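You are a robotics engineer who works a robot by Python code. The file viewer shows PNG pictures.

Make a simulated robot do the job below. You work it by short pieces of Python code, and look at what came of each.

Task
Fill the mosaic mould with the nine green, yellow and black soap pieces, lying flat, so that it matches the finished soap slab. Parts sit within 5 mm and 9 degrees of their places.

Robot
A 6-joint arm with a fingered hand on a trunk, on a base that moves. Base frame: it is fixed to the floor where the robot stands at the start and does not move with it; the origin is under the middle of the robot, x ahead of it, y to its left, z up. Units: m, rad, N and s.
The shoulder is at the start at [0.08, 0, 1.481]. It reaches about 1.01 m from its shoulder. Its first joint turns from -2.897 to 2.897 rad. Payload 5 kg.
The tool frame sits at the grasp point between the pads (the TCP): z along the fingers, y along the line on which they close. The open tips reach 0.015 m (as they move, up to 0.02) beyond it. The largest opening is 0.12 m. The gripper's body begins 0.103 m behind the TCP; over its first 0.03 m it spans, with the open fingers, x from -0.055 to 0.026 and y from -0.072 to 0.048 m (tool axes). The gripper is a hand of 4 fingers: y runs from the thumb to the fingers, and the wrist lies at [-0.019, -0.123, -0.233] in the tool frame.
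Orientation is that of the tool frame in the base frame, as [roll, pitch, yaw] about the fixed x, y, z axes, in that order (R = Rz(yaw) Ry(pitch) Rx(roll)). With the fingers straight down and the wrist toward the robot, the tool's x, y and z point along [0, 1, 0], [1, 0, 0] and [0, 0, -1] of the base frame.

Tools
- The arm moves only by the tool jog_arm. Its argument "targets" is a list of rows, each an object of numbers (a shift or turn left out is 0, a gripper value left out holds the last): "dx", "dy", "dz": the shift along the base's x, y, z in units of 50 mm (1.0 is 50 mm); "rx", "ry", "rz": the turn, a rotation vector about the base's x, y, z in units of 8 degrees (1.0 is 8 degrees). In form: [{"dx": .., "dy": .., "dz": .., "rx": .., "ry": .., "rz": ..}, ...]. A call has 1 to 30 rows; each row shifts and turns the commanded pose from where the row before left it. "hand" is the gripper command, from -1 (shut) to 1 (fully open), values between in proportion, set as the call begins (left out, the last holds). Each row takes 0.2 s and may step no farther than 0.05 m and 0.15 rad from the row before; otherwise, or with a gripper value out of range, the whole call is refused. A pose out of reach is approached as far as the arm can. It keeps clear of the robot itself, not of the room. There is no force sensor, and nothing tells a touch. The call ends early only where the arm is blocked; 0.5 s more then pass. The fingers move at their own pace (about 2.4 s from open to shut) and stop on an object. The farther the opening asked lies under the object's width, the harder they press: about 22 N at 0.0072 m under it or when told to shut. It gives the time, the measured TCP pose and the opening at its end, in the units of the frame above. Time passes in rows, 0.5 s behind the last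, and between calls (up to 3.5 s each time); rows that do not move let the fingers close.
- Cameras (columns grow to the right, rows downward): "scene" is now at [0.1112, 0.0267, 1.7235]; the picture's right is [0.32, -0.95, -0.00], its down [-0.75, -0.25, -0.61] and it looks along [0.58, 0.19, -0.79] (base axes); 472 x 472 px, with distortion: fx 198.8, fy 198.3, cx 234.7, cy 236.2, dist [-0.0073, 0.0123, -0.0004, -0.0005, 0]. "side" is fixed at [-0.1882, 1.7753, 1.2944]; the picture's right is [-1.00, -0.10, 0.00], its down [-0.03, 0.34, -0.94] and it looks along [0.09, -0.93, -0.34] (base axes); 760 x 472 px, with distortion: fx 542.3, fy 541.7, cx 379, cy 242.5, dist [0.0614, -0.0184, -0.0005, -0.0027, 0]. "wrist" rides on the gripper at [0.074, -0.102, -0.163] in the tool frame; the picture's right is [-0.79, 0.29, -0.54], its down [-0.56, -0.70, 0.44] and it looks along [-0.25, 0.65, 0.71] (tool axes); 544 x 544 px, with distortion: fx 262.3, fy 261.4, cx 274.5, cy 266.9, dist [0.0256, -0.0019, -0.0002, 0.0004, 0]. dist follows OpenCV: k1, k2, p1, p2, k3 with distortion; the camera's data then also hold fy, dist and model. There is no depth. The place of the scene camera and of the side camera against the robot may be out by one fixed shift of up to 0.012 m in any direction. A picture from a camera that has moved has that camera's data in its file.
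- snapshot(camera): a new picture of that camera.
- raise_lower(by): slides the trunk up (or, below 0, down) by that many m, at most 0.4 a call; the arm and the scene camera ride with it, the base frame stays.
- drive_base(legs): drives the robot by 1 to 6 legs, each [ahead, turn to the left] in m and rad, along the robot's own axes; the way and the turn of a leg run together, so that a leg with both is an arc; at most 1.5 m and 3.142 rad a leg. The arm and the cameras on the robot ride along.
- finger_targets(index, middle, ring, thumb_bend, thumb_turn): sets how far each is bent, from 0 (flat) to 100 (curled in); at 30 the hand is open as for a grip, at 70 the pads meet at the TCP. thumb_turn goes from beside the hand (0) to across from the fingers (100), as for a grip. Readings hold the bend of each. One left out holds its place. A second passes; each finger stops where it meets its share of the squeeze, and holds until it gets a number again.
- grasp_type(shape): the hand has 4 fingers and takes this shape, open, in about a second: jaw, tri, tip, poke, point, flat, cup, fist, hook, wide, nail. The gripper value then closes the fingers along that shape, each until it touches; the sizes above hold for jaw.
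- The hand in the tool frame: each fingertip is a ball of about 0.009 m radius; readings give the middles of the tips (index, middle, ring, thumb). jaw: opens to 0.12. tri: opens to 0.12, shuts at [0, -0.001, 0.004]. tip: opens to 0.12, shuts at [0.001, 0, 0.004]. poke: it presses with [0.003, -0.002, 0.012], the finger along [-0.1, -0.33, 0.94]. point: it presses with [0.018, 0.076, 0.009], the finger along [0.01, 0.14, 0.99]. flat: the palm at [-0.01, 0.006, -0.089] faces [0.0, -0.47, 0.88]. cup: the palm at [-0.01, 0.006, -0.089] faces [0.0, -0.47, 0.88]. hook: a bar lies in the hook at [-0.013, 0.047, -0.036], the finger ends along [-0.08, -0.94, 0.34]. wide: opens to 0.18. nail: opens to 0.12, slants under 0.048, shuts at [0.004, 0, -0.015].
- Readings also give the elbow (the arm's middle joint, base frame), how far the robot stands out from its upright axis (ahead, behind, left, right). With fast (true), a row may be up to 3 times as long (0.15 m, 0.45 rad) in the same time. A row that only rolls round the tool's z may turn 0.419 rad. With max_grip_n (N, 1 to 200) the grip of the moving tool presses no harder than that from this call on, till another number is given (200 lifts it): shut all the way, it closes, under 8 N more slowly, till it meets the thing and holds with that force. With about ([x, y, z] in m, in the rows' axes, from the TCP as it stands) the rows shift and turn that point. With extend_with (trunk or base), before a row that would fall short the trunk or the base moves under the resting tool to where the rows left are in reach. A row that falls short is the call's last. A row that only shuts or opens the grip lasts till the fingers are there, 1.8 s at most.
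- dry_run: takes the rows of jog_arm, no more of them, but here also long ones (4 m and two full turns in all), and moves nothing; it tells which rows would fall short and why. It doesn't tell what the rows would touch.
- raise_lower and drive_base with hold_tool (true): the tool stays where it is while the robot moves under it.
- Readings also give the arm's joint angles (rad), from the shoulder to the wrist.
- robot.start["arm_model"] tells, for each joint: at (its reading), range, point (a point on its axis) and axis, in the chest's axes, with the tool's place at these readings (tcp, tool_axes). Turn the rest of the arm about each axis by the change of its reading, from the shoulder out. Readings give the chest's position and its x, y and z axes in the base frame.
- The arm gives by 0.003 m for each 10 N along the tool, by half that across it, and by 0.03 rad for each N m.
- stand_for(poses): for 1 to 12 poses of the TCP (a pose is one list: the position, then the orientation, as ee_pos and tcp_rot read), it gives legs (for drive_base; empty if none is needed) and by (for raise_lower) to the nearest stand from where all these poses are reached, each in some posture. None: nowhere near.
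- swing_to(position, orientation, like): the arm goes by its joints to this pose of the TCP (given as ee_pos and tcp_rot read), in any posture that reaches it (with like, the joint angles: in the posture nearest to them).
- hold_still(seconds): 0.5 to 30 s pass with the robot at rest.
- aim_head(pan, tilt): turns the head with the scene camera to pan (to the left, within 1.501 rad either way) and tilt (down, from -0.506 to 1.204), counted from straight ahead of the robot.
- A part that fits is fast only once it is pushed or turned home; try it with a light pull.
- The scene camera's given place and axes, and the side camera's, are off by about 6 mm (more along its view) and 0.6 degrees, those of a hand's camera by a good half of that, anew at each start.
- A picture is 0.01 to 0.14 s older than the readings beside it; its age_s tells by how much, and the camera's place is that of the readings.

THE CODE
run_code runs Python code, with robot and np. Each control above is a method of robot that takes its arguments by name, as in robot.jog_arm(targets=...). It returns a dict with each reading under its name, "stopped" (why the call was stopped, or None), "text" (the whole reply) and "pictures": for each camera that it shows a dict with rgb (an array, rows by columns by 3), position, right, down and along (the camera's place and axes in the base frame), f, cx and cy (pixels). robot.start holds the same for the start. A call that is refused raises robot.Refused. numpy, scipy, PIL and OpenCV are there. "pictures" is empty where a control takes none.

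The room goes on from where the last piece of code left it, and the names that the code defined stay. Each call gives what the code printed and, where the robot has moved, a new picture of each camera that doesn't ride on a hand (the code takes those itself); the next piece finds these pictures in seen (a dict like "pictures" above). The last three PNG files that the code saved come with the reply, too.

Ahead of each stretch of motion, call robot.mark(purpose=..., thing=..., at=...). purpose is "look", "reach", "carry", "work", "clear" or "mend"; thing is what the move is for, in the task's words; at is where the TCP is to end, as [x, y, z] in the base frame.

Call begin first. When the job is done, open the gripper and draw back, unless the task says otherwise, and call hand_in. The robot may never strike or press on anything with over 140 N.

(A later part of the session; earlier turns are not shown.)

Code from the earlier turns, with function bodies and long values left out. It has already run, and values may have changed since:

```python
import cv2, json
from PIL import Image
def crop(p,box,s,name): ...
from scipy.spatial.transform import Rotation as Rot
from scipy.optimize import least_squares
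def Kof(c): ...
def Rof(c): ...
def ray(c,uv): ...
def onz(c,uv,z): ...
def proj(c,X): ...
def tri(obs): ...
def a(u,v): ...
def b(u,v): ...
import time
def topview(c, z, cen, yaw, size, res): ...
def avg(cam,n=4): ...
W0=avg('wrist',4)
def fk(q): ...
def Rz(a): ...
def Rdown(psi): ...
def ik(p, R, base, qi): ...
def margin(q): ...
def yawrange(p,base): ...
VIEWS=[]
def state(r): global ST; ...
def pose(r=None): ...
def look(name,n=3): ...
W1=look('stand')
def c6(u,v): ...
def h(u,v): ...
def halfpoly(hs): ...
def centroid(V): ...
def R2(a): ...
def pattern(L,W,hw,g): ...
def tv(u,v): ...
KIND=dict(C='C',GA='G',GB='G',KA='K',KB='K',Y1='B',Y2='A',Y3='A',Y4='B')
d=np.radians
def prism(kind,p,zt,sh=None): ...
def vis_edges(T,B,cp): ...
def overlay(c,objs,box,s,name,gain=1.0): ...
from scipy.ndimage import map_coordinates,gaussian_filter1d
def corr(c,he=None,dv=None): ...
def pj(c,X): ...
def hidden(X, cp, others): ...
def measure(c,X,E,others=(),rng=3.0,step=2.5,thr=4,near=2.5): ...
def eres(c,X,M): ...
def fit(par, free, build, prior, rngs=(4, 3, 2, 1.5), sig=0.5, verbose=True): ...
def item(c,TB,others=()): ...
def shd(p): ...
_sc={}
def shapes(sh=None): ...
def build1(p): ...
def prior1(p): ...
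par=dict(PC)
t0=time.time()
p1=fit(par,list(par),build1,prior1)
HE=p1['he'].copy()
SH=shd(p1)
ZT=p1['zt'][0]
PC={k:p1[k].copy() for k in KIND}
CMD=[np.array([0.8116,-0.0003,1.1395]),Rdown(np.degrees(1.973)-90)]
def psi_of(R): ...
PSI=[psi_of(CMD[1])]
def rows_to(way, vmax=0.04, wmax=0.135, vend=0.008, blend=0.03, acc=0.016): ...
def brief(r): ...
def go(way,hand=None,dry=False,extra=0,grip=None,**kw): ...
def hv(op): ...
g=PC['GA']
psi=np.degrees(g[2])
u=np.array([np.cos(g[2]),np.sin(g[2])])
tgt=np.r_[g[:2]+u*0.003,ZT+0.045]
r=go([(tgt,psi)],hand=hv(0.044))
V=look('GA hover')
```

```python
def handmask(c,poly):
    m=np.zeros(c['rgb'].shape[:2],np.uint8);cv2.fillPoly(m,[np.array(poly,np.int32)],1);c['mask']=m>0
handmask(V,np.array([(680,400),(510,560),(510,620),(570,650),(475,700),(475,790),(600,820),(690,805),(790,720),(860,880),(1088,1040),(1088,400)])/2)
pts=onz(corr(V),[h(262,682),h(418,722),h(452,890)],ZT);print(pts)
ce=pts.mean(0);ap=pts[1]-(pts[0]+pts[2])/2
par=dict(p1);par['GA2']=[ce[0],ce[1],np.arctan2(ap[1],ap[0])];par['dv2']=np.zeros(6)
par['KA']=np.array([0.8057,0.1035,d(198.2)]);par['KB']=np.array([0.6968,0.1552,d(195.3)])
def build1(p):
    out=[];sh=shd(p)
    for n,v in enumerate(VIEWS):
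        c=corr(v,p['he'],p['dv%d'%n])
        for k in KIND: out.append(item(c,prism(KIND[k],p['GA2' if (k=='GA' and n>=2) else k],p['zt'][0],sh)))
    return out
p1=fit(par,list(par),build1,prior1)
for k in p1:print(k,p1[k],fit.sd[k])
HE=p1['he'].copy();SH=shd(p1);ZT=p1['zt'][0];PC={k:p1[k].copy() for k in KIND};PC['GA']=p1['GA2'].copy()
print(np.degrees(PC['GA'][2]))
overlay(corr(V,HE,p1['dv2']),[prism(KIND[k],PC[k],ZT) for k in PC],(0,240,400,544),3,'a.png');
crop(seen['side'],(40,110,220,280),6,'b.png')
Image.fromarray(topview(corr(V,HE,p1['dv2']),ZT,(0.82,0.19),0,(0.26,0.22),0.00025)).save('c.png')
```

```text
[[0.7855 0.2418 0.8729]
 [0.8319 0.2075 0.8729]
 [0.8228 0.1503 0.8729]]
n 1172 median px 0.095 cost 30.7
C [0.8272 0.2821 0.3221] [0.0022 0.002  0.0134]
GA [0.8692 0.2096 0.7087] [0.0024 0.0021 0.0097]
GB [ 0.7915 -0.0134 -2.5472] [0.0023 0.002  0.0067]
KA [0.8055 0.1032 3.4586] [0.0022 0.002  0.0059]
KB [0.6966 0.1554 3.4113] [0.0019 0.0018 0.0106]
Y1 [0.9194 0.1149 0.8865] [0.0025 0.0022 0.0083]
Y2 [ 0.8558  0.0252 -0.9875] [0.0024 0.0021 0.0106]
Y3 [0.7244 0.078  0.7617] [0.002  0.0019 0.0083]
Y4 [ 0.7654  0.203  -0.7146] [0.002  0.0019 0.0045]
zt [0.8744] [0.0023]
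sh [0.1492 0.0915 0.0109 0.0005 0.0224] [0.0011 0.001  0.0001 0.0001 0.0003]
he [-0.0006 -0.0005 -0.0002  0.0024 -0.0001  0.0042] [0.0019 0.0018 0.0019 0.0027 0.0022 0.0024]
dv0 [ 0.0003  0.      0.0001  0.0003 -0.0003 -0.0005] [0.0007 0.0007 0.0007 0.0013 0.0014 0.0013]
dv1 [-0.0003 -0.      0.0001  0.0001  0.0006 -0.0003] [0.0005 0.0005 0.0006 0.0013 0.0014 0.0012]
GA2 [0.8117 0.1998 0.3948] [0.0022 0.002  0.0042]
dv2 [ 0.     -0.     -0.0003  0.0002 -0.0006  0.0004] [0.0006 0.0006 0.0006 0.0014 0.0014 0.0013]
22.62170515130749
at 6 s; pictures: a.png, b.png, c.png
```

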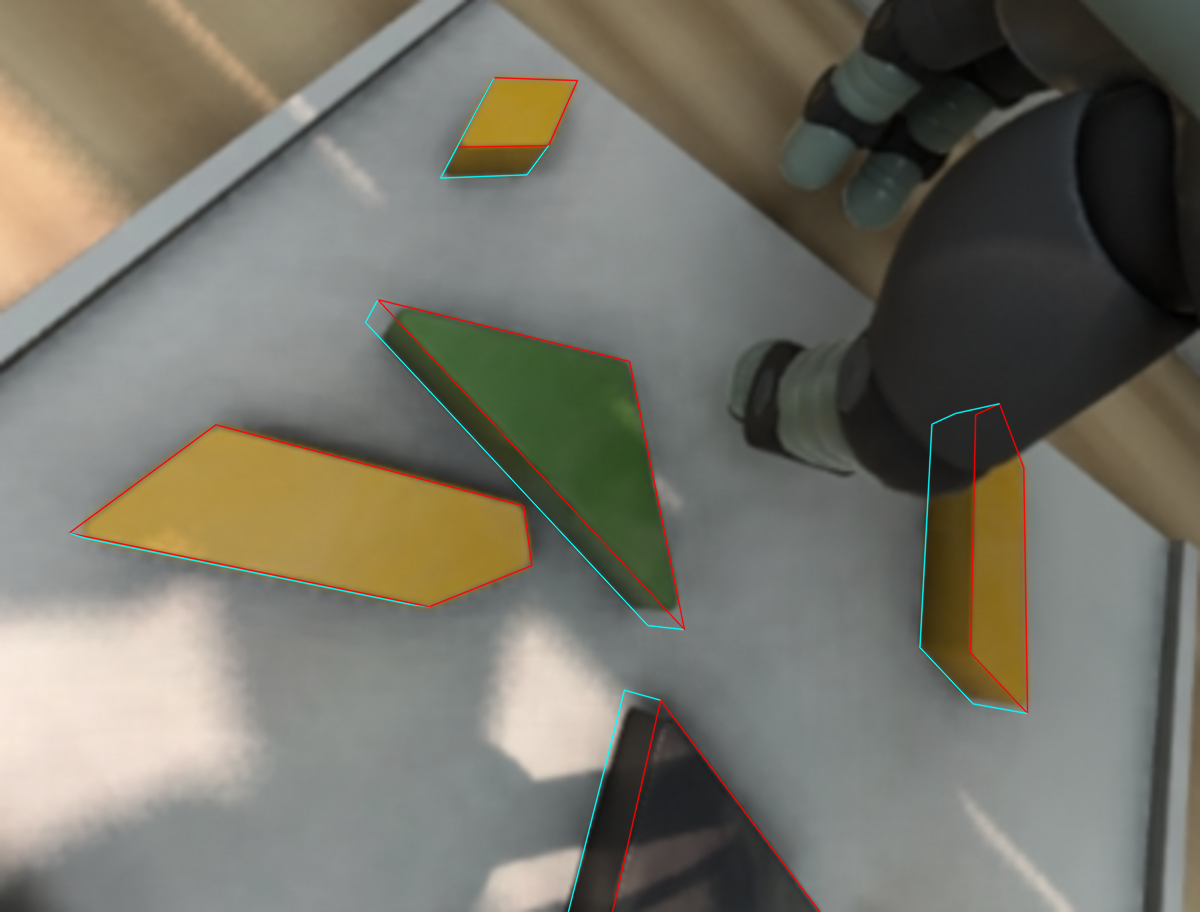

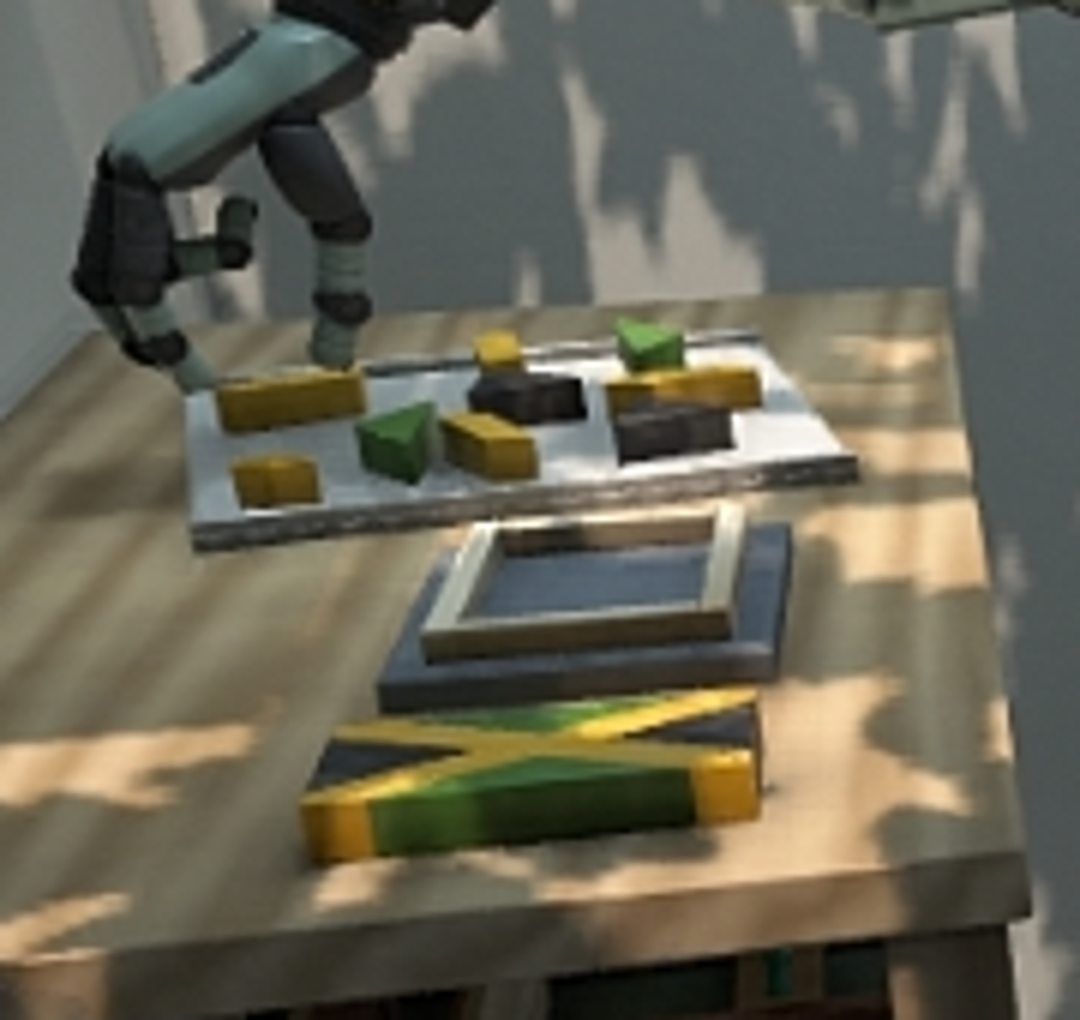

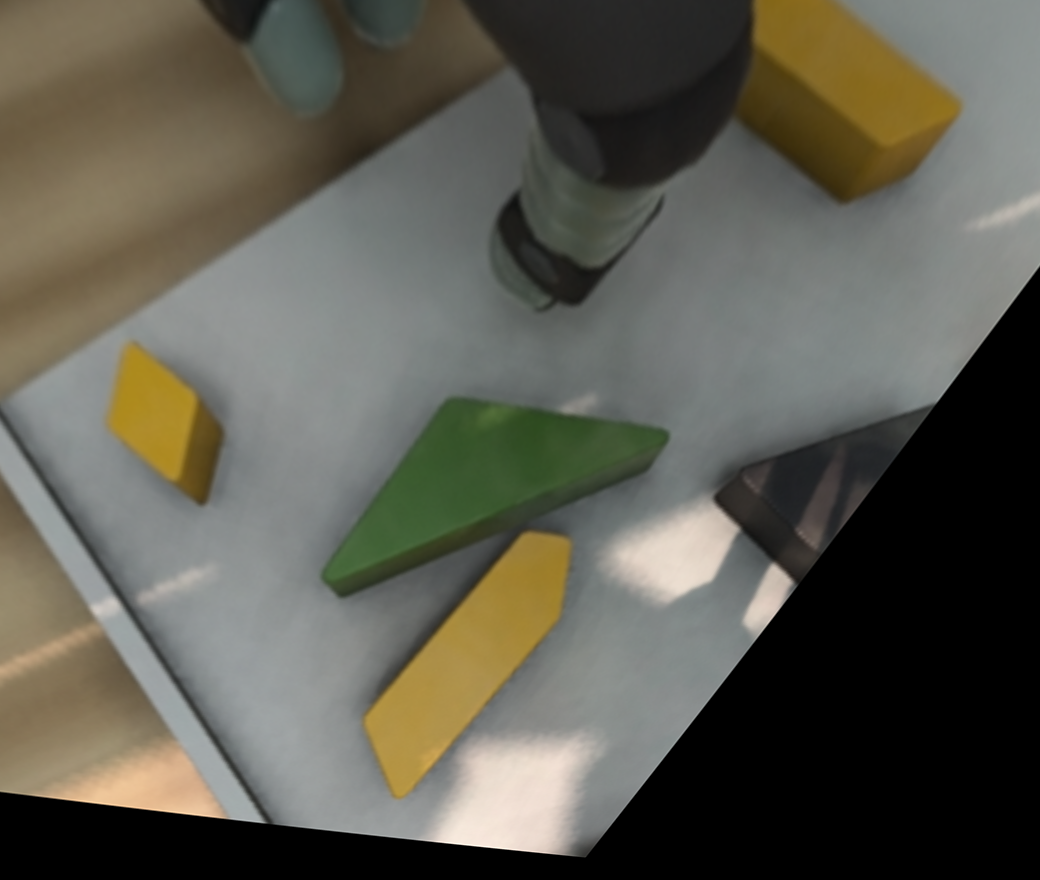

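```python
def tipsW(c): return c['tcp']+c['tips']@c['Rt'].T
def ballring(c,X,r=0.009):
    v=X-c['position'];D=np.linalg.norm(v);v/=D;a_=np.cross(v,[0.3,0.5,0.1]);a_/=np.linalg.norm(a_);b_=np.cross(v,a_)
    t=np.linspace(0,2*np.pi,48);return X-v*r*r/D+r*np.sqrt(1-r*r/D/D)*(np.cos(t)[:,None]*a_+np.sin(t)[:,None]*b_)
def showtips(c,box,s,name,objs=(),gain=1.4):
    im=overlay(c,objs,box,s,None,gain)
    for X in tipsW(c)[[0,1,3]]:
        uv=(pj(c,ballring(c,X))-box[:2]+.5)*s-.5
        cv2.polylines(im,[(uv*16).astype(np.int32)],True,(255,255,0),1,cv2.LINE_AA,4)
    Image.fromarray(im).save(name)
showtips(corr(V),(225,240,345,410),7,'a.png')
showtips(corr(W1),(205,225,345,460),5,'b.png')
# camera in tool frame
for v in VIEWS: print(v['Rt'].T@(v['position']-v['tcp']),np.degrees(Rot.from_matrix(v['Rt'].T@Rof(v)).as_rotvec()))
```

```text
[ 0.0753 -0.1003 -0.1617] [-34.9424  48.0208 140.5638]
[ 0.0742 -0.1008 -0.1627] [-34.836   48.1118 140.4941]
[ 0.0733 -0.1021 -0.1615] [-34.9548  48.1157 140.5403]
at 6 s; pictures: a.png, b.png
```

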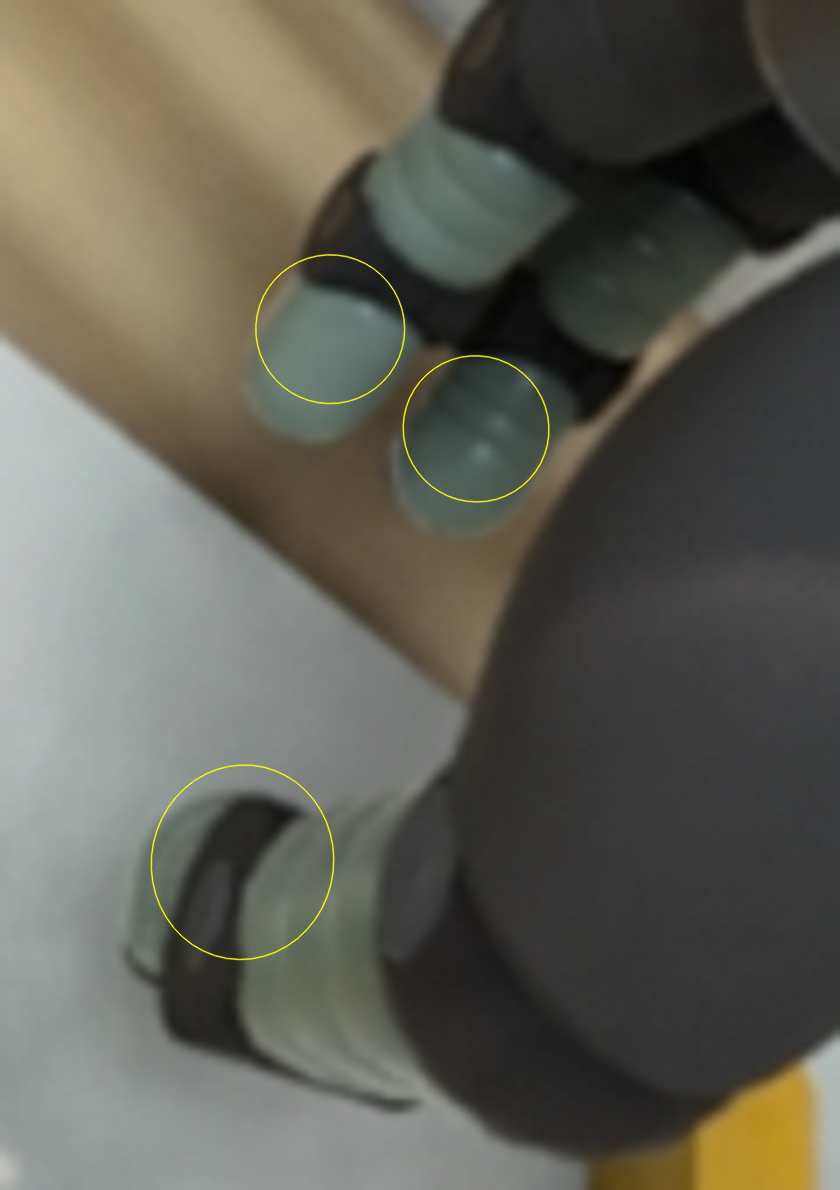

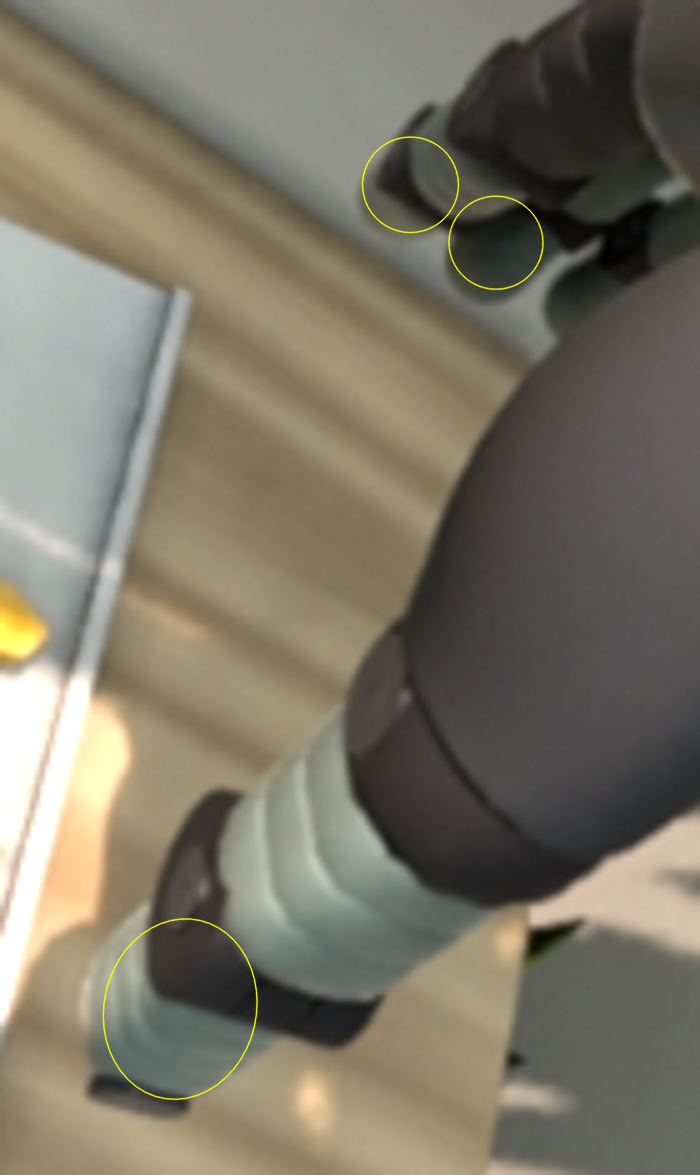

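```python
TN=[np.array([0.0742,-0.1017,-0.1626]),Rot.from_rotvec(np.radians([-34.911,48.083,140.533])).as_matrix()]
RAW=[]
def fuse(v):
    if 'raw' not in v:
        v['raw']=(v['position'].copy(),Rof(v),v['tcp'].copy(),v['Rt'].copy());RAW.append(v['raw'])
    cp,cR,tp,tR=v['raw']
    R2_=cR@TN[1].T
    Rm=Rot.from_rotvec(0.5*Rot.from_matrix(R2_@tR.T).as_rotvec()).as_matrix()@tR
    t=0.5*(tp+cp-Rm@TN[0]);Rc=Rm@TN[1]
    v.update(tcp=t,Rt=Rm,position=t+Rm@TN[0],right=Rc[:,0],down=Rc[:,1],along=Rc[:,2]);return v
for v in VIEWS:fuse(v)
def look(name,n=3,add=True):
    p=avg('wrist',n);p['tcp'],p['Rt']=pose();p['name']=name;p['tips']=np.array(ST['fingertips']);p['q']=ST['joint angles'];p['cmd']=(CMD[0].copy(),CMD[1].copy());fuse(p)
    if add:VIEWS.append(p)
    return p
def z7(u,v,box,s): return np.array([box[0]+(u+.5)/s-.5,box[1]+(v+.5)/s-.5])
TIPOBS=[(V,0,z7(317,366,(225,240),7)),(V,1,z7(460,463,(225,240),7)),(V,3,z7(220,890,(225,240),7)),
        (W1,0,z7(403,197,(205,225),5)),(W1,1,z7(494,254,(205,225),5)),(W1,3,z7(165,1018,(205,225),5))]
def tipres(he):
    return np.concatenate([(pj(corr(v,he),tipsW(v)[[i]])[0]-uv)/2.0 for v,i,uv in TIPOBS])
def prior1(p):
    r=[p['he'][:3]/0.002,p['he'][3:]/0.004,(p['sh']-[0.15,0.09,0.011,0.0006,0.022])/[0.01,0.01,0.003,0.002,0.003],tipres(p['he'])]
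    for n in range(len(VIEWS)): r+=[p['dv%d'%n][:3]/0.0005,p['dv%d'%n][3:]/0.0012]
    return np.concatenate(r)
p1=fit(p1,list(p1),build1,prior1,rngs=(3,2))
HE=p1['he'].copy();SH=shd(p1);ZT=p1['zt'][0];PC={k:p1[k].copy() for k in KIND};PC['GA']=p1['GA2'].copy()
print(HE,ZT,SH,tipres(HE)*2)
g=PC['GB'];psi=np.degrees(g[2])+180;u=np.array([np.cos(g[2]),np.sin(g[2])])
tgt=np.r_[g[:2]+u*0.005,ZT+0.04];print(tgt,psi)
robot.mark(purpose='reach',thing='green soap piece',at=[*map(float,tgt[:2]),float(ZT)])
r=go([((CMD[0]+tgt)/2+[0,0,0.015],(PSI[0]+psi)/2),(tgt,psi)],blend=0.1)
V=look('GB hover')
overlay(corr(V),[prism(KIND[k],PC[k],ZT) for k in PC],(0,0,544,544),2,'a.png');
```

```text
n 1193 median px 0.101 cost 45.1
[ 0.0011 -0.0025 -0.0005  0.005  -0.0012  0.0035] 0.8762765357163682 {'L': np.float64(0.149609770609505), 'W': np.float64(0.09169590249045777), 'hw': np.float64(0.010914816737289949), 'g': np.float64(0.0005137924964420431), 'H': np.float64(0.022425414822462676)} [ 0.2828 -0.8941  0.5955 -0.6539  1.1767  0.6809 -0.1333 -0.5827 -1.2804 -0.4849  0.7519 -0.3169]
[ 0.7892 -0.015   0.9163] 34.173966870615175
t 8.0 stopped None pos [ 0.7877 -0.0149  0.9157] err mm [-1.5  0.1 -0.6] rot err deg [-0.05  0.08  0.04] open 0.0435
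  tips [[0.0107, 0.0313, 0.0056], [-0.012, 0.031, 0.0054], [-0.0332, -0.0078, -0.0646], [-0.0004, -0.0321, 0.0037]] bend [55.0, 55.0, 95.0, 55.0, 100.0] q [0.747, 0.276, 0.0, 1.552, 0.513, -1.431, -0.911] chest z 1.4808
at 8 s; pictures: scene, side, a.png
```

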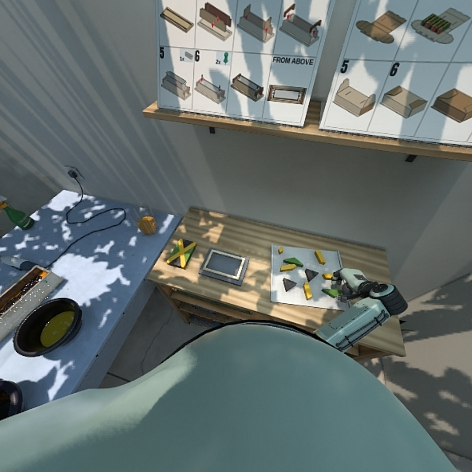

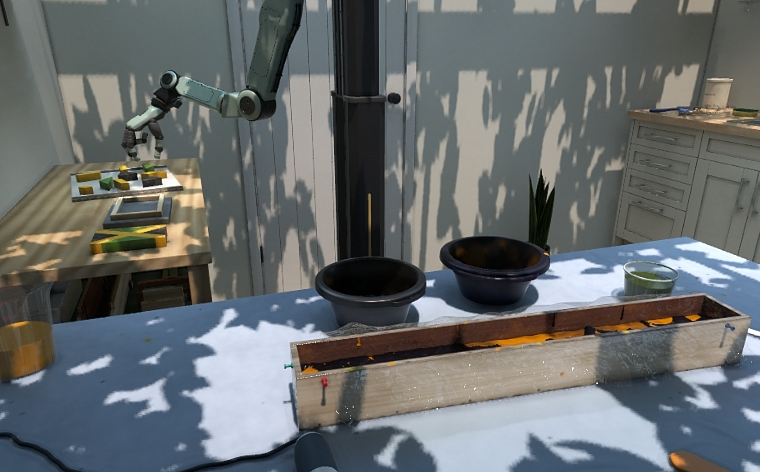

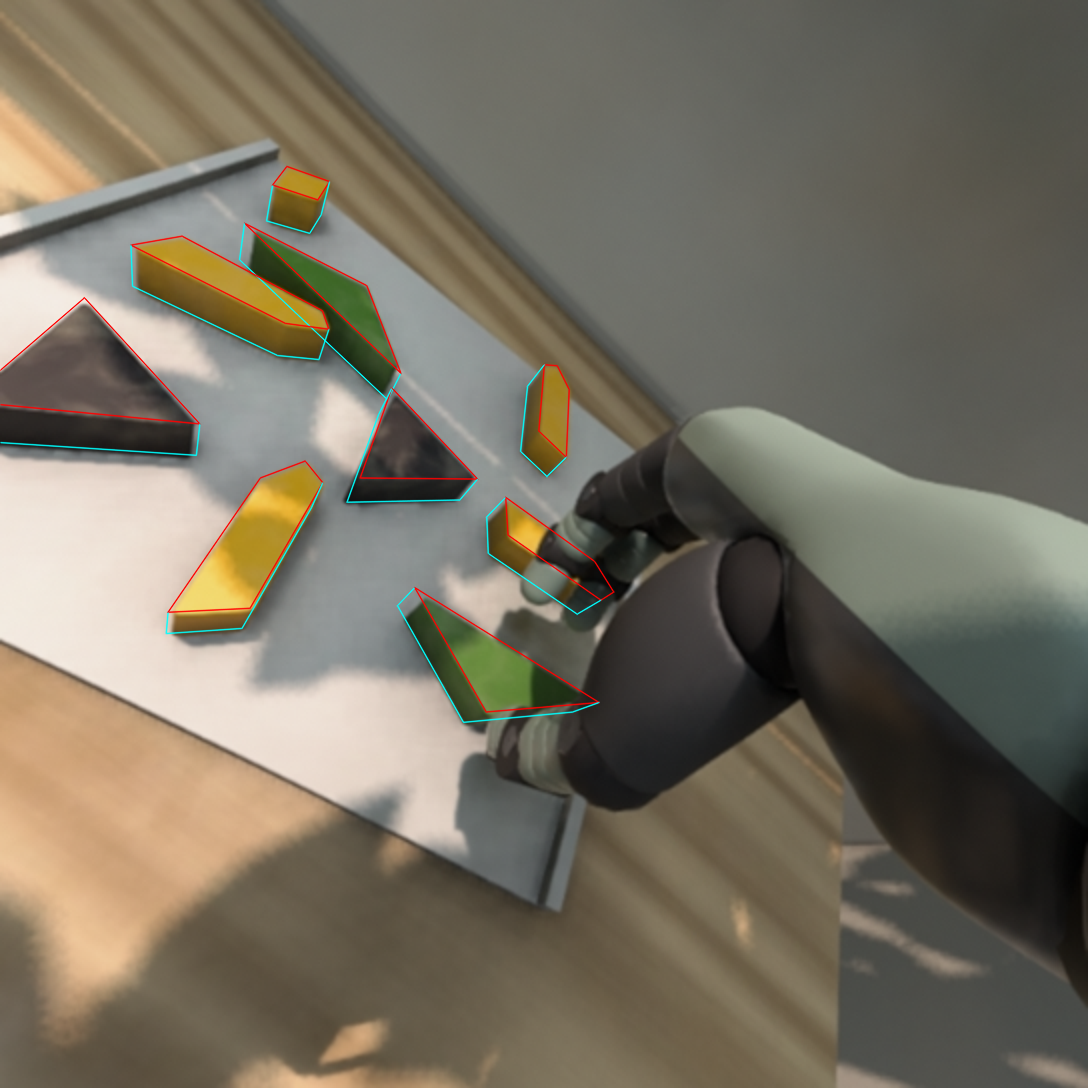

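```python
MASK_TRI=np.array([(680,400),(575,470),(530,545),(515,590),(530,615),(560,615),(570,640),(590,645),(578,700),(490,705),(478,760),(530,795),(600,820),(690,805),(790,720),(860,880),(1088,1040),(1088,400)])/2
handmask(V,MASK_TRI)
def build1(p):
    out=[];sh=shd(p)
    for n,v in enumerate(VIEWS):
        c=corr(v,p['he'],p['dv%d'%n]);pr={k:prism(KIND[k],p['GA2' if (k=='GA' and n>=2) else k],p['zt'][0],sh) for k in KIND}
        for k in KIND: out.append(item(c,pr[k],[pr[j] for j in pr if j!=k]))
    return out
p1['dv3']=np.zeros(6)
p1=fit(p1,list(p1),build1,prior1,rngs=(3,2))
HE=p1['he'].copy();SH=shd(p1);ZT=p1['zt'][0];PC={k:p1[k].copy() for k in KIND};PC['GA']=p1['GA2'].copy()
print(HE,ZT,p1['sh'],[p1['dv%d'%n] for n in range(4)])
for k in('KA','KB'):
    for da in(0,120,240):
        q=dict(p1);q[k]=p1[k]+[0,0,d(da)]
        bb=lambda p:[item(corr(v,p['he'],p['dv%d'%n]),prism('K',p[k],p['zt'][0],shd(p))) for n,v in enumerate(VIEWS)]
        q=fit(q,[k],bb,lambda p:np.zeros(0),rngs=(2,2));print(k,q[k][:2],np.degrees(q[k][2]))
g=PC['GB'];psi=np.degrees(g[2])+180;u=np.array([np.cos(g[2]),np.sin(g[2])])
act=V['tcp']+p1['dv3'][:3];print('actual-cmd',act-CMD[0],g)
```

```text
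n 1873 median px 0.103 cost 70.2
[ 0.0013 -0.0026  0.0001  0.0042 -0.0015  0.0035] 0.8754642595274875 [0.1498 0.0916 0.0109 0.0005 0.0227] [array([ 0.0001, -0.0001, -0.    , -0.0002, -0.    , -0.0005]), array([-0.0002, -0.    ,  0.0005,  0.0006,  0.0005,  0.0001]), array([ 0.    , -0.0005, -0.0006,  0.    , -0.0006,  0.0003]), array([0.0001, 0.0006, 0.0001, 0.0001, 0.0002, 0.    ])]
n 230 median px 0.133 cost 19.1
KA [0.8075 0.1044] 198.2716066455096
n 232 median px 0.224 cost 22.1
KA [0.8067 0.1048] 316.53793280005954
n 246 median px 0.093 cost 9.4
KA [0.8068 0.104 ] 437.0585706411149
n 185 median px 0.112 cost 4.0
KB [0.6981 0.1565] 195.20904007541165
n 186 median px 0.331 cost 21.4
KB [0.6972 0.1566] 316.020752857381
n 183 median px 0.138 cost 8.9
KB [0.6974 0.156 ] 433.9091574890633
actual-cmd [-0.0012  0.0002  0.    ] [ 0.7937 -0.0128 -2.5435]
at 8 s; pictures: none, as the robot has not moved
```

```python
PC['KA']=np.array([0.8068,0.104,d(77.06)]);p1['KA']=PC['KA'].copy()
OFF=np.array([-0.0012,0.0004,0.0])   # actual - commanded
tgt=np.r_[g[:2]+u*0.0048,ZT-0.0005]+Rdown(psi)@[0.0005,0,0]
r=go([(tgt-OFF,psi)],vend=0.006)
r=go([(tgt-OFF,psi)],hand=-1,grip=8)
V=look('GB gripped',add=False);Vg=V
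showtips(corr(V),(200,230,360,420),6,'a.png',[prism('G',PC['GB'],ZT)],1.0)
```

```text
t 9.2 stopped None pos [ 0.7893 -0.0149  0.8735] err mm [-1.3  0.6 -1.5] rot err deg [-0.18  0.06 -0.05] open 0.0435
  tips [[0.0107, 0.0313, 0.0056], [-0.012, 0.031, 0.0054], [-0.0332, -0.0078, -0.0646], [-0.0004, -0.0321, 0.0037]] bend [55.0, 55.0, 95.0, 55.0, 100.0] q [0.745, 0.272, 0.0, 1.436, 0.522, -1.328, -0.969] chest z 1.4808
t 10.7 stopped None pos [ 0.7893 -0.0149  0.8734] err mm [-1.3  0.6 -1.6] rot err deg [-0.18  0.06 -0.05] open 0.0272
  tips [[0.0118, 0.0194, 0.0058], [-0.0107, 0.0225, 0.0054], [-0.0326, -0.0074, -0.0696], [-0.0001, -0.0249, 0.0032]] bend [62.0, 62.0, 98.0, 59.0, 100.0] q [0.745, 0.272, 0.0, 1.436, 0.522, -1.326, -0.969] chest z 1.4808
at 11 s; pictures: scene, side, a.png
```

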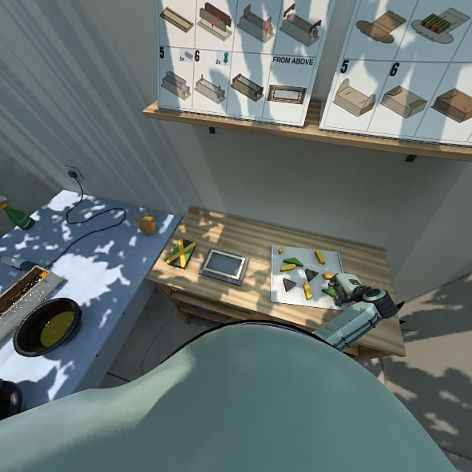

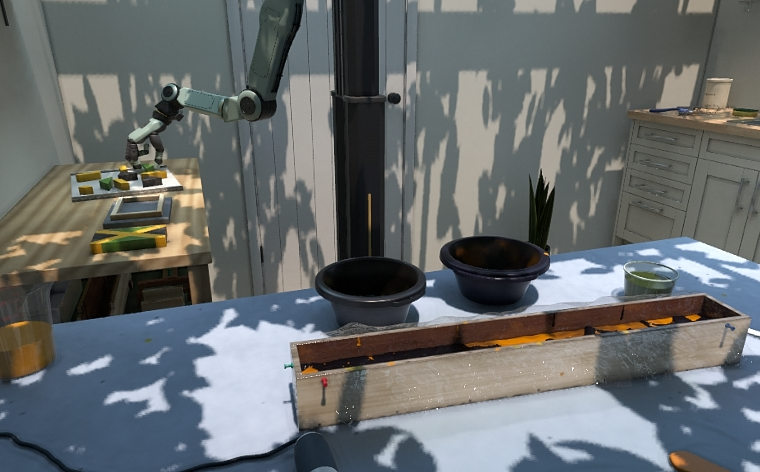

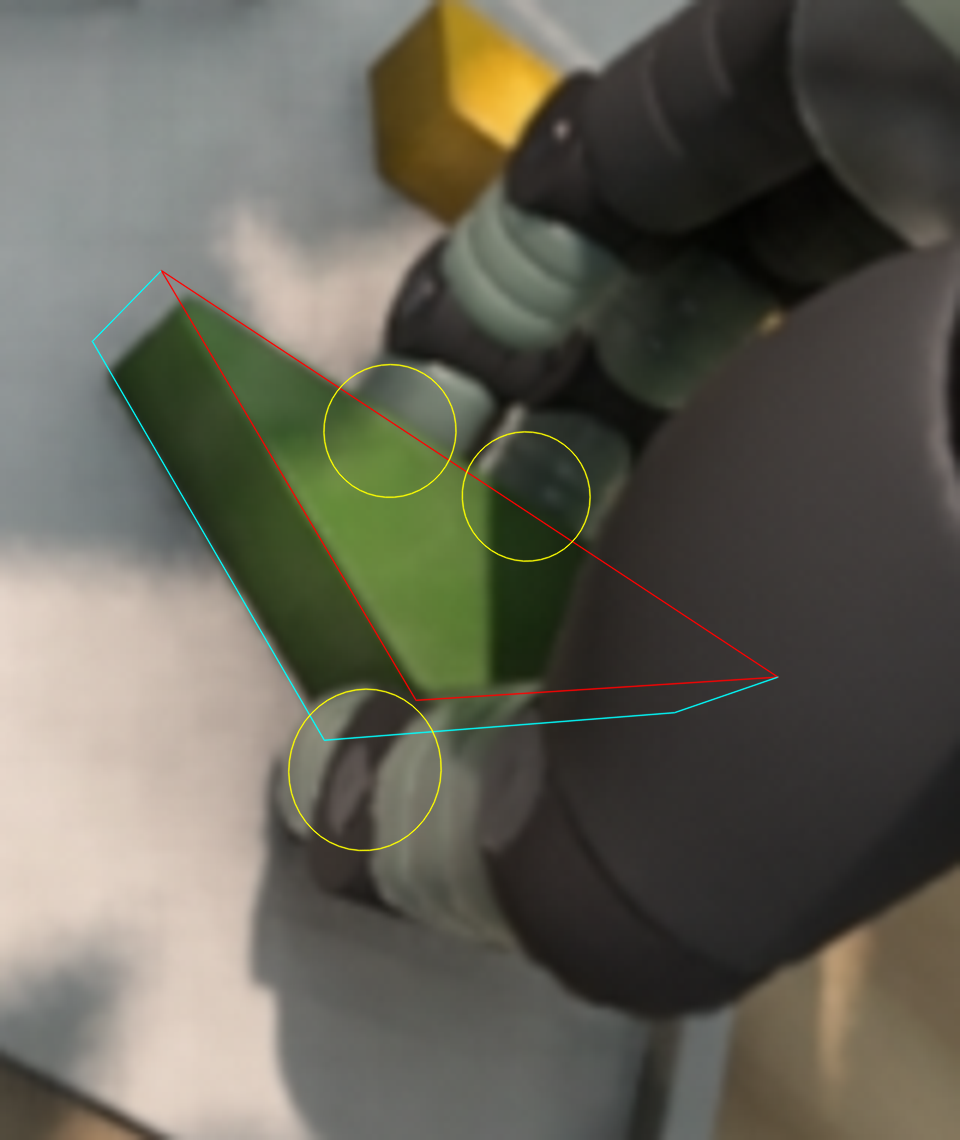

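```python
MC=np.array([0.582,0.443]);MY=d(-67.0)
e1=np.array([np.cos(MY),np.sin(MY)]);e2=np.array([-e1[1],e1[0]])
robot.mark(purpose='carry',thing='green soap piece',at=[*map(float,MC+e2*0.03),0.895])
p=CMD[0].copy()
stop=np.r_[MC+e2*0.03+e1*0.07,0.95]
r=go([(p+[0,0,0.065],PSI[0]),(stop,23)],blend=0.04,acc=0.014)
V=look('mould way in');Vm0=V
crop(V,(0,0,544,544),2,'a.png')
```

```text
t 14.2 stopped None pos [0.6342 0.3918 0.95  ] err mm [-2.8  1.5  0. ] rot err deg [0.09 0.08 0.33] open 0.0261
  tips [[0.0117, 0.0197, 0.0046], [-0.0107, 0.0208, 0.0045], [-0.0332, -0.0057, -0.0782], [0.0014, -0.0261, 0.0028]] bend [62.0, 62.0, 100.0, 59.0, 100.0] q [-0.325, 0.065, 0.0, 1.934, -0.192, -1.382, 0.298] chest z 1.4808
at 14 s; pictures: scene, side, a.png
```

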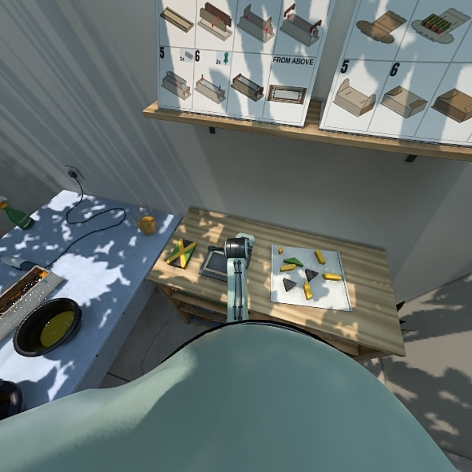

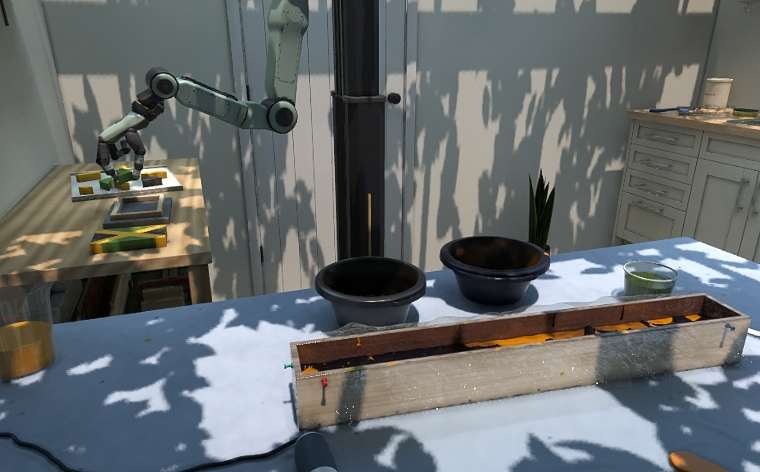

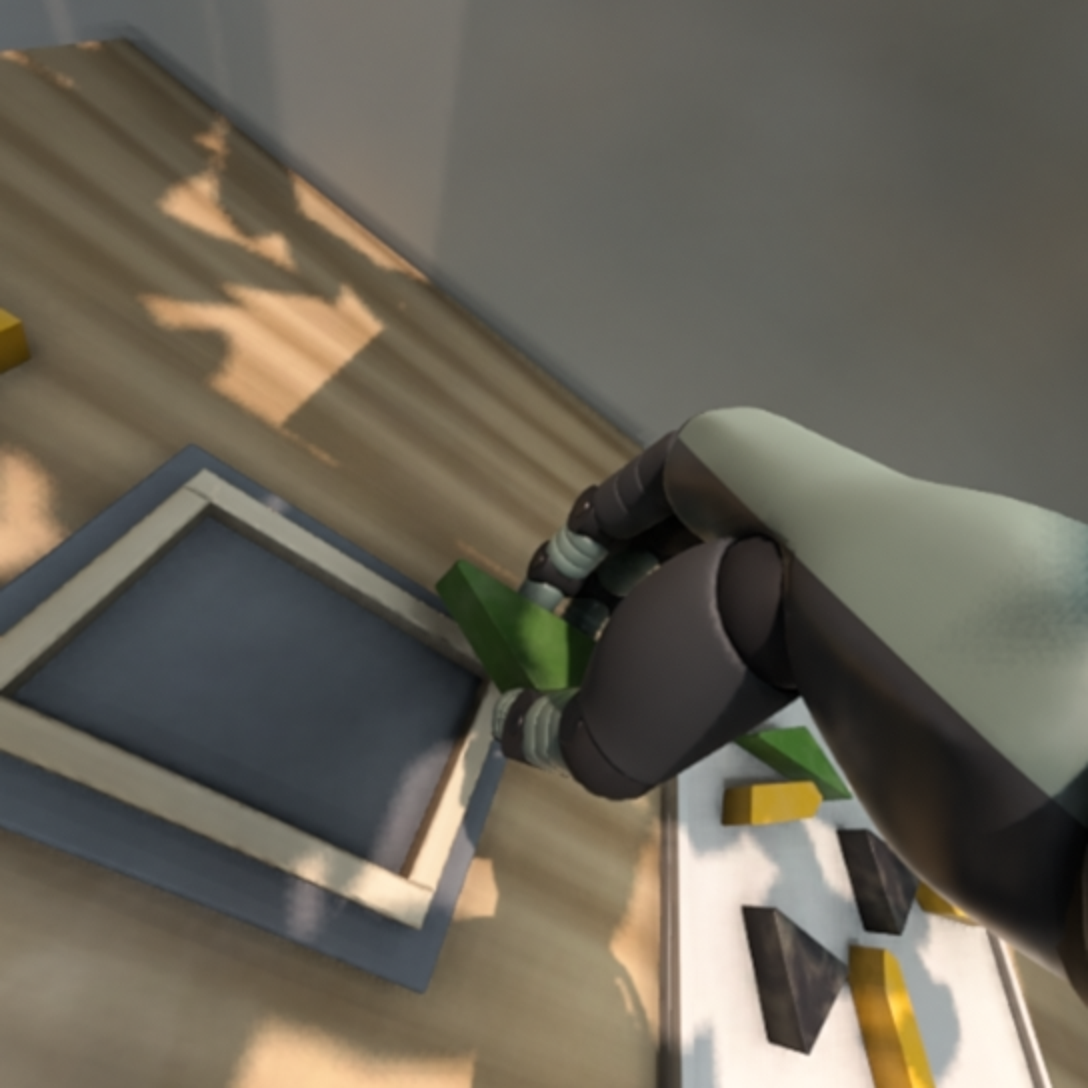

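```python
def rect(m,L,W,z):
    V=np.array([[-1,-1],[1,-1],[1,1],[-1,1]])*[L/2,W/2]
    return np.c_[V@R2(m[2]).T+m[:2],np.full(4,z)]
def mouldX(m,ms):
    zw,Li,Wi,t,hw_,pl,pw=ms
    return np.r_[rect(m,Li,Wi,zw),rect(m,Li,Wi,zw-hw_),rect(m,Li+2*t,Wi+2*t,zw),rect(m,Li+2*t,Wi+2*t,zw-hw_),rect(m,Li+2*pl,Wi+2*pw,zw-hw_)]
def mouldE(X,cp):
    E=[]
    for i in range(4):
        j=(i+1)%4;no=np.cross(X[j]-X[i],[0,0,1.])
        vin=no@(cp-X[i])<0;vout=no@(cp-X[8+i])>0
        E.append((i,j,'crease' if vin else 'sil'));E.append((8+i,8+j,'crease' if vout else 'sil'));E.append((16+i,16+j,'sil'))
        if vin:E.append((4+i,4+j,'bot'))
        if vout:E.append((12+i,12+j,'bot'))
    return E
def walls(m,ms):
    zw,Li,Wi,t,hw_=ms[:5];out=[]
    for cx,cy,L,W in[(0,Wi/2+t/2,Li,t),(0,-Wi/2-t/2,Li,t),(Li/2+t/2,0,t,Wi+2*t),(-Li/2-t/2,0,t,Wi+2*t)]:
        mm=np.r_[m[:2]+R2(m[2])@[cx,cy],m[2]];out.append((rect(mm,L-0.002,W-0.002,zw-0.001),rect(mm,L-0.002,W-0.002,zw-hw_)))
    return out
def mitem(c,m,ms,others=()):
    X=mouldX(m,ms);return (c,X,lambda:mouldE(X,c['position']),lambda:list(others)+walls(m,ms))
def held(kind,hp,c,sh=None):
    # hp: piece top centroid in tool frame (3), rotation: yaw about tool up, tilt about tool x, y
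    sh=sh or SH;V=shapes(sh)[kind]['V']
    Rp=Rot.from_rotvec([hp[4],hp[5],0]).as_matrix()@Rdown(0).T@Rz(hp[3])
    T=np.c_[V,np.zeros(len(V))]@Rp.T+hp[:3];B=np.c_[V,np.full(len(V),-sh['H'])]@Rp.T+hp[:3]
    return T@c['Rt'].T+c['tcp'],B@c['Rt'].T+c['tcp']
def corr(c,he=None,dv=None):
    he=HE if he is None else he;Rc=np.array([c['right'],c['down'],c['along']]).T
    R=Rc@Rot.from_rotvec(he[3:]).as_matrix();p=np.array(c['position'])+Rc@he[:3];o=dict(c)
    if dv is not None:
        Q=Rot.from_rotvec(dv[3:]).as_matrix();p=c['tcp']+Q@(p-c['tcp'])+dv[:3];R=Q@R;o.update(tcp=c['tcp']+dv[:3],Rt=Q@c['Rt'])
    o.update(position=p,right=R[:,0],down=R[:,1],along=R[:,2],_R=R);return o
def drawE(im,c,X,E,box,s,col=(255,0,255)):
    for i,j,t in E:
        Q=X[i]+np.linspace(0,1,9)[:,None]*(X[j]-X[i])
        if (((Q-c['position'])@c['along'])<0.02).any():continue
        uv=(pj(c,Q)-box[:2]+.5)*s-.5
        if np.abs(uv).max()<20000:cv2.polylines(im,[(uv*16).astype(np.int32)],False,col,1,cv2.LINE_AA,4)
    return im
MASK_G=np.array([(680,400),(575,485),(530,550),(512,592),(560,622),(585,645),(572,686),(500,680),(485,735),(530,775),(600,810),(660,800),(790,715),(860,880),(1088,1000),(1088,400)])/2
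handmask(V,MASK_G)
cs=onz(corr(V),[h(0,694),h(409,879),h(484,676),h(211,503)],0.880);print(cs,np.linalg.norm(cs-np.roll(cs,1,0),axis=1))
m0=np.r_[cs.mean(0)[:2],np.arctan2(*(cs[1]-cs[0]+cs[2]-cs[3])[[1,0]])]
def inhand_prior(hp,tips,hp0):
    return (hp-hp0)/[0.005,0.004,0.0015,0.1,0.06,0.06]
hp0=np.array([0,0.0045,-0.001,np.pi,0,0])
def b2(p):
    c=corr(V);hb=held('G',p['hp'],c);return [mitem(c,p['m'],p['ms'],[hb]),item(c,hb)]
p2=fit(dict(m=m0,ms=[0.880,0.152,0.094,0.011,0.012,0.024,0.024],hp=hp0),['m','ms','hp'],b2,lambda p:np.r_[(p['ms'][0]-0.880)/0.0005,inhand_prior(p['hp'],0,hp0)],rngs=(6,4,3,2))
print(p2,fit.sd,np.degrees(p2['m'][2]),np.degrees(p2['hp'][3:]))
c=corr(V);box=(0,210,330,510)
im=overlay(c,[held('G',p2['hp'],c)],box,4,None,1.3);X=mouldX(p2['m'],p2['ms']);drawE(im,c,X,mouldE(X,c['position']),box,4);Image.fromarray(im).save('a.png')
```

```text
[[0.5115 0.492  0.88  ]
 [0.5701 0.3551 0.88  ]
 [0.6483 0.3932 0.88  ]
 [0.5953 0.5281 0.88  ]] [0.0912 0.1489 0.087  0.1448]
n 836 median px 0.099 cost 24.7
{'m': array([ 0.5825,  0.4421, -1.1673]), 'ms': array([0.88  , 0.1495, 0.0923, 0.0117, 0.0142, 0.029 , 0.0281]), 'hp': array([ 0.0005,  0.0056, -0.0014,  3.1699, -0.012 , -0.009 ])} {'m': array([0.0002, 0.0001, 0.0007]), 'ms': array([0.0005, 0.0003, 0.0002, 0.0001, 0.0003, 0.0001, 0.0001]), 'hp': array([0.0005, 0.001 , 0.0014, 0.0355, 0.0319, 0.0461])} -66.88045811871257 [181.6237  -0.687   -0.5174]
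at 14 s; pictures: a.png
```

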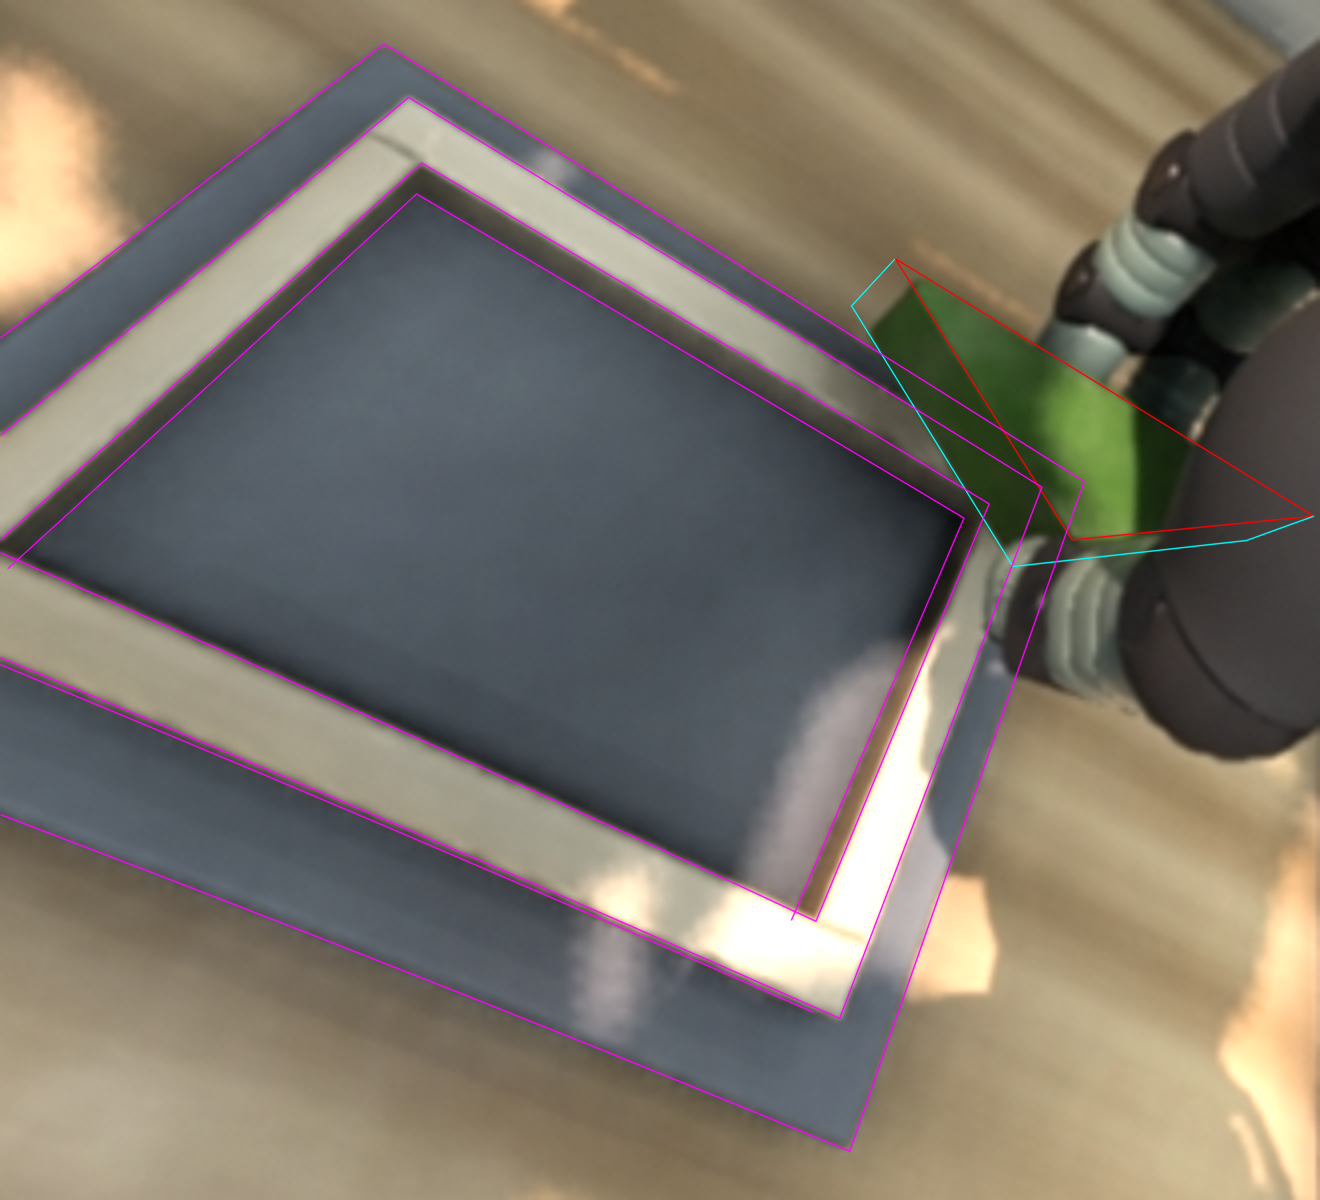

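```python
m=p2['m'];e1=np.array([np.cos(m[2]),np.sin(m[2])]);e2=np.array([-e1[1],e1[0]])
OFF=np.array([-0.002,0.001,-0.0003])
tgt=np.r_[m[:2]+e2*(0.0355-0.0056-0.003),0.914]
r=go([(tgt-OFF+np.r_[e1*0.02,0.016],24),(tgt-OFF,24.5)],blend=0.04)
V=look('GB over slot');Vm1=V;handmask(V,MASK_G)
c=corr(V);box=(0,170,400,544)
im=overlay(c,[held('G',p2['hp'],c)],box,3,None,1.3);X=mouldX(p2['m'],p2['ms']);drawE(im,c,X,mouldE(X,c['position']),box,3);Image.fromarray(im).save('a.png')
```

```text
t 15.6 stopped None pos [0.6086 0.4529 0.914 ] err mm [-0.6  1.2 -0.3] rot err deg [-0.09 -0.08 -0.14] open 0.0261
  tips [[0.0117, 0.0197, 0.0046], [-0.0107, 0.0208, 0.0045], [-0.0332, -0.0057, -0.0782], [0.0014, -0.0261, 0.0028]] bend [62.0, 62.0, 100.0, 59.0, 100.0] q [-0.476, 0.101, 0.0, 1.78, -0.278, -1.297, 0.447] chest z 1.4808
at 16 s; pictures: scene, side, a.png
```

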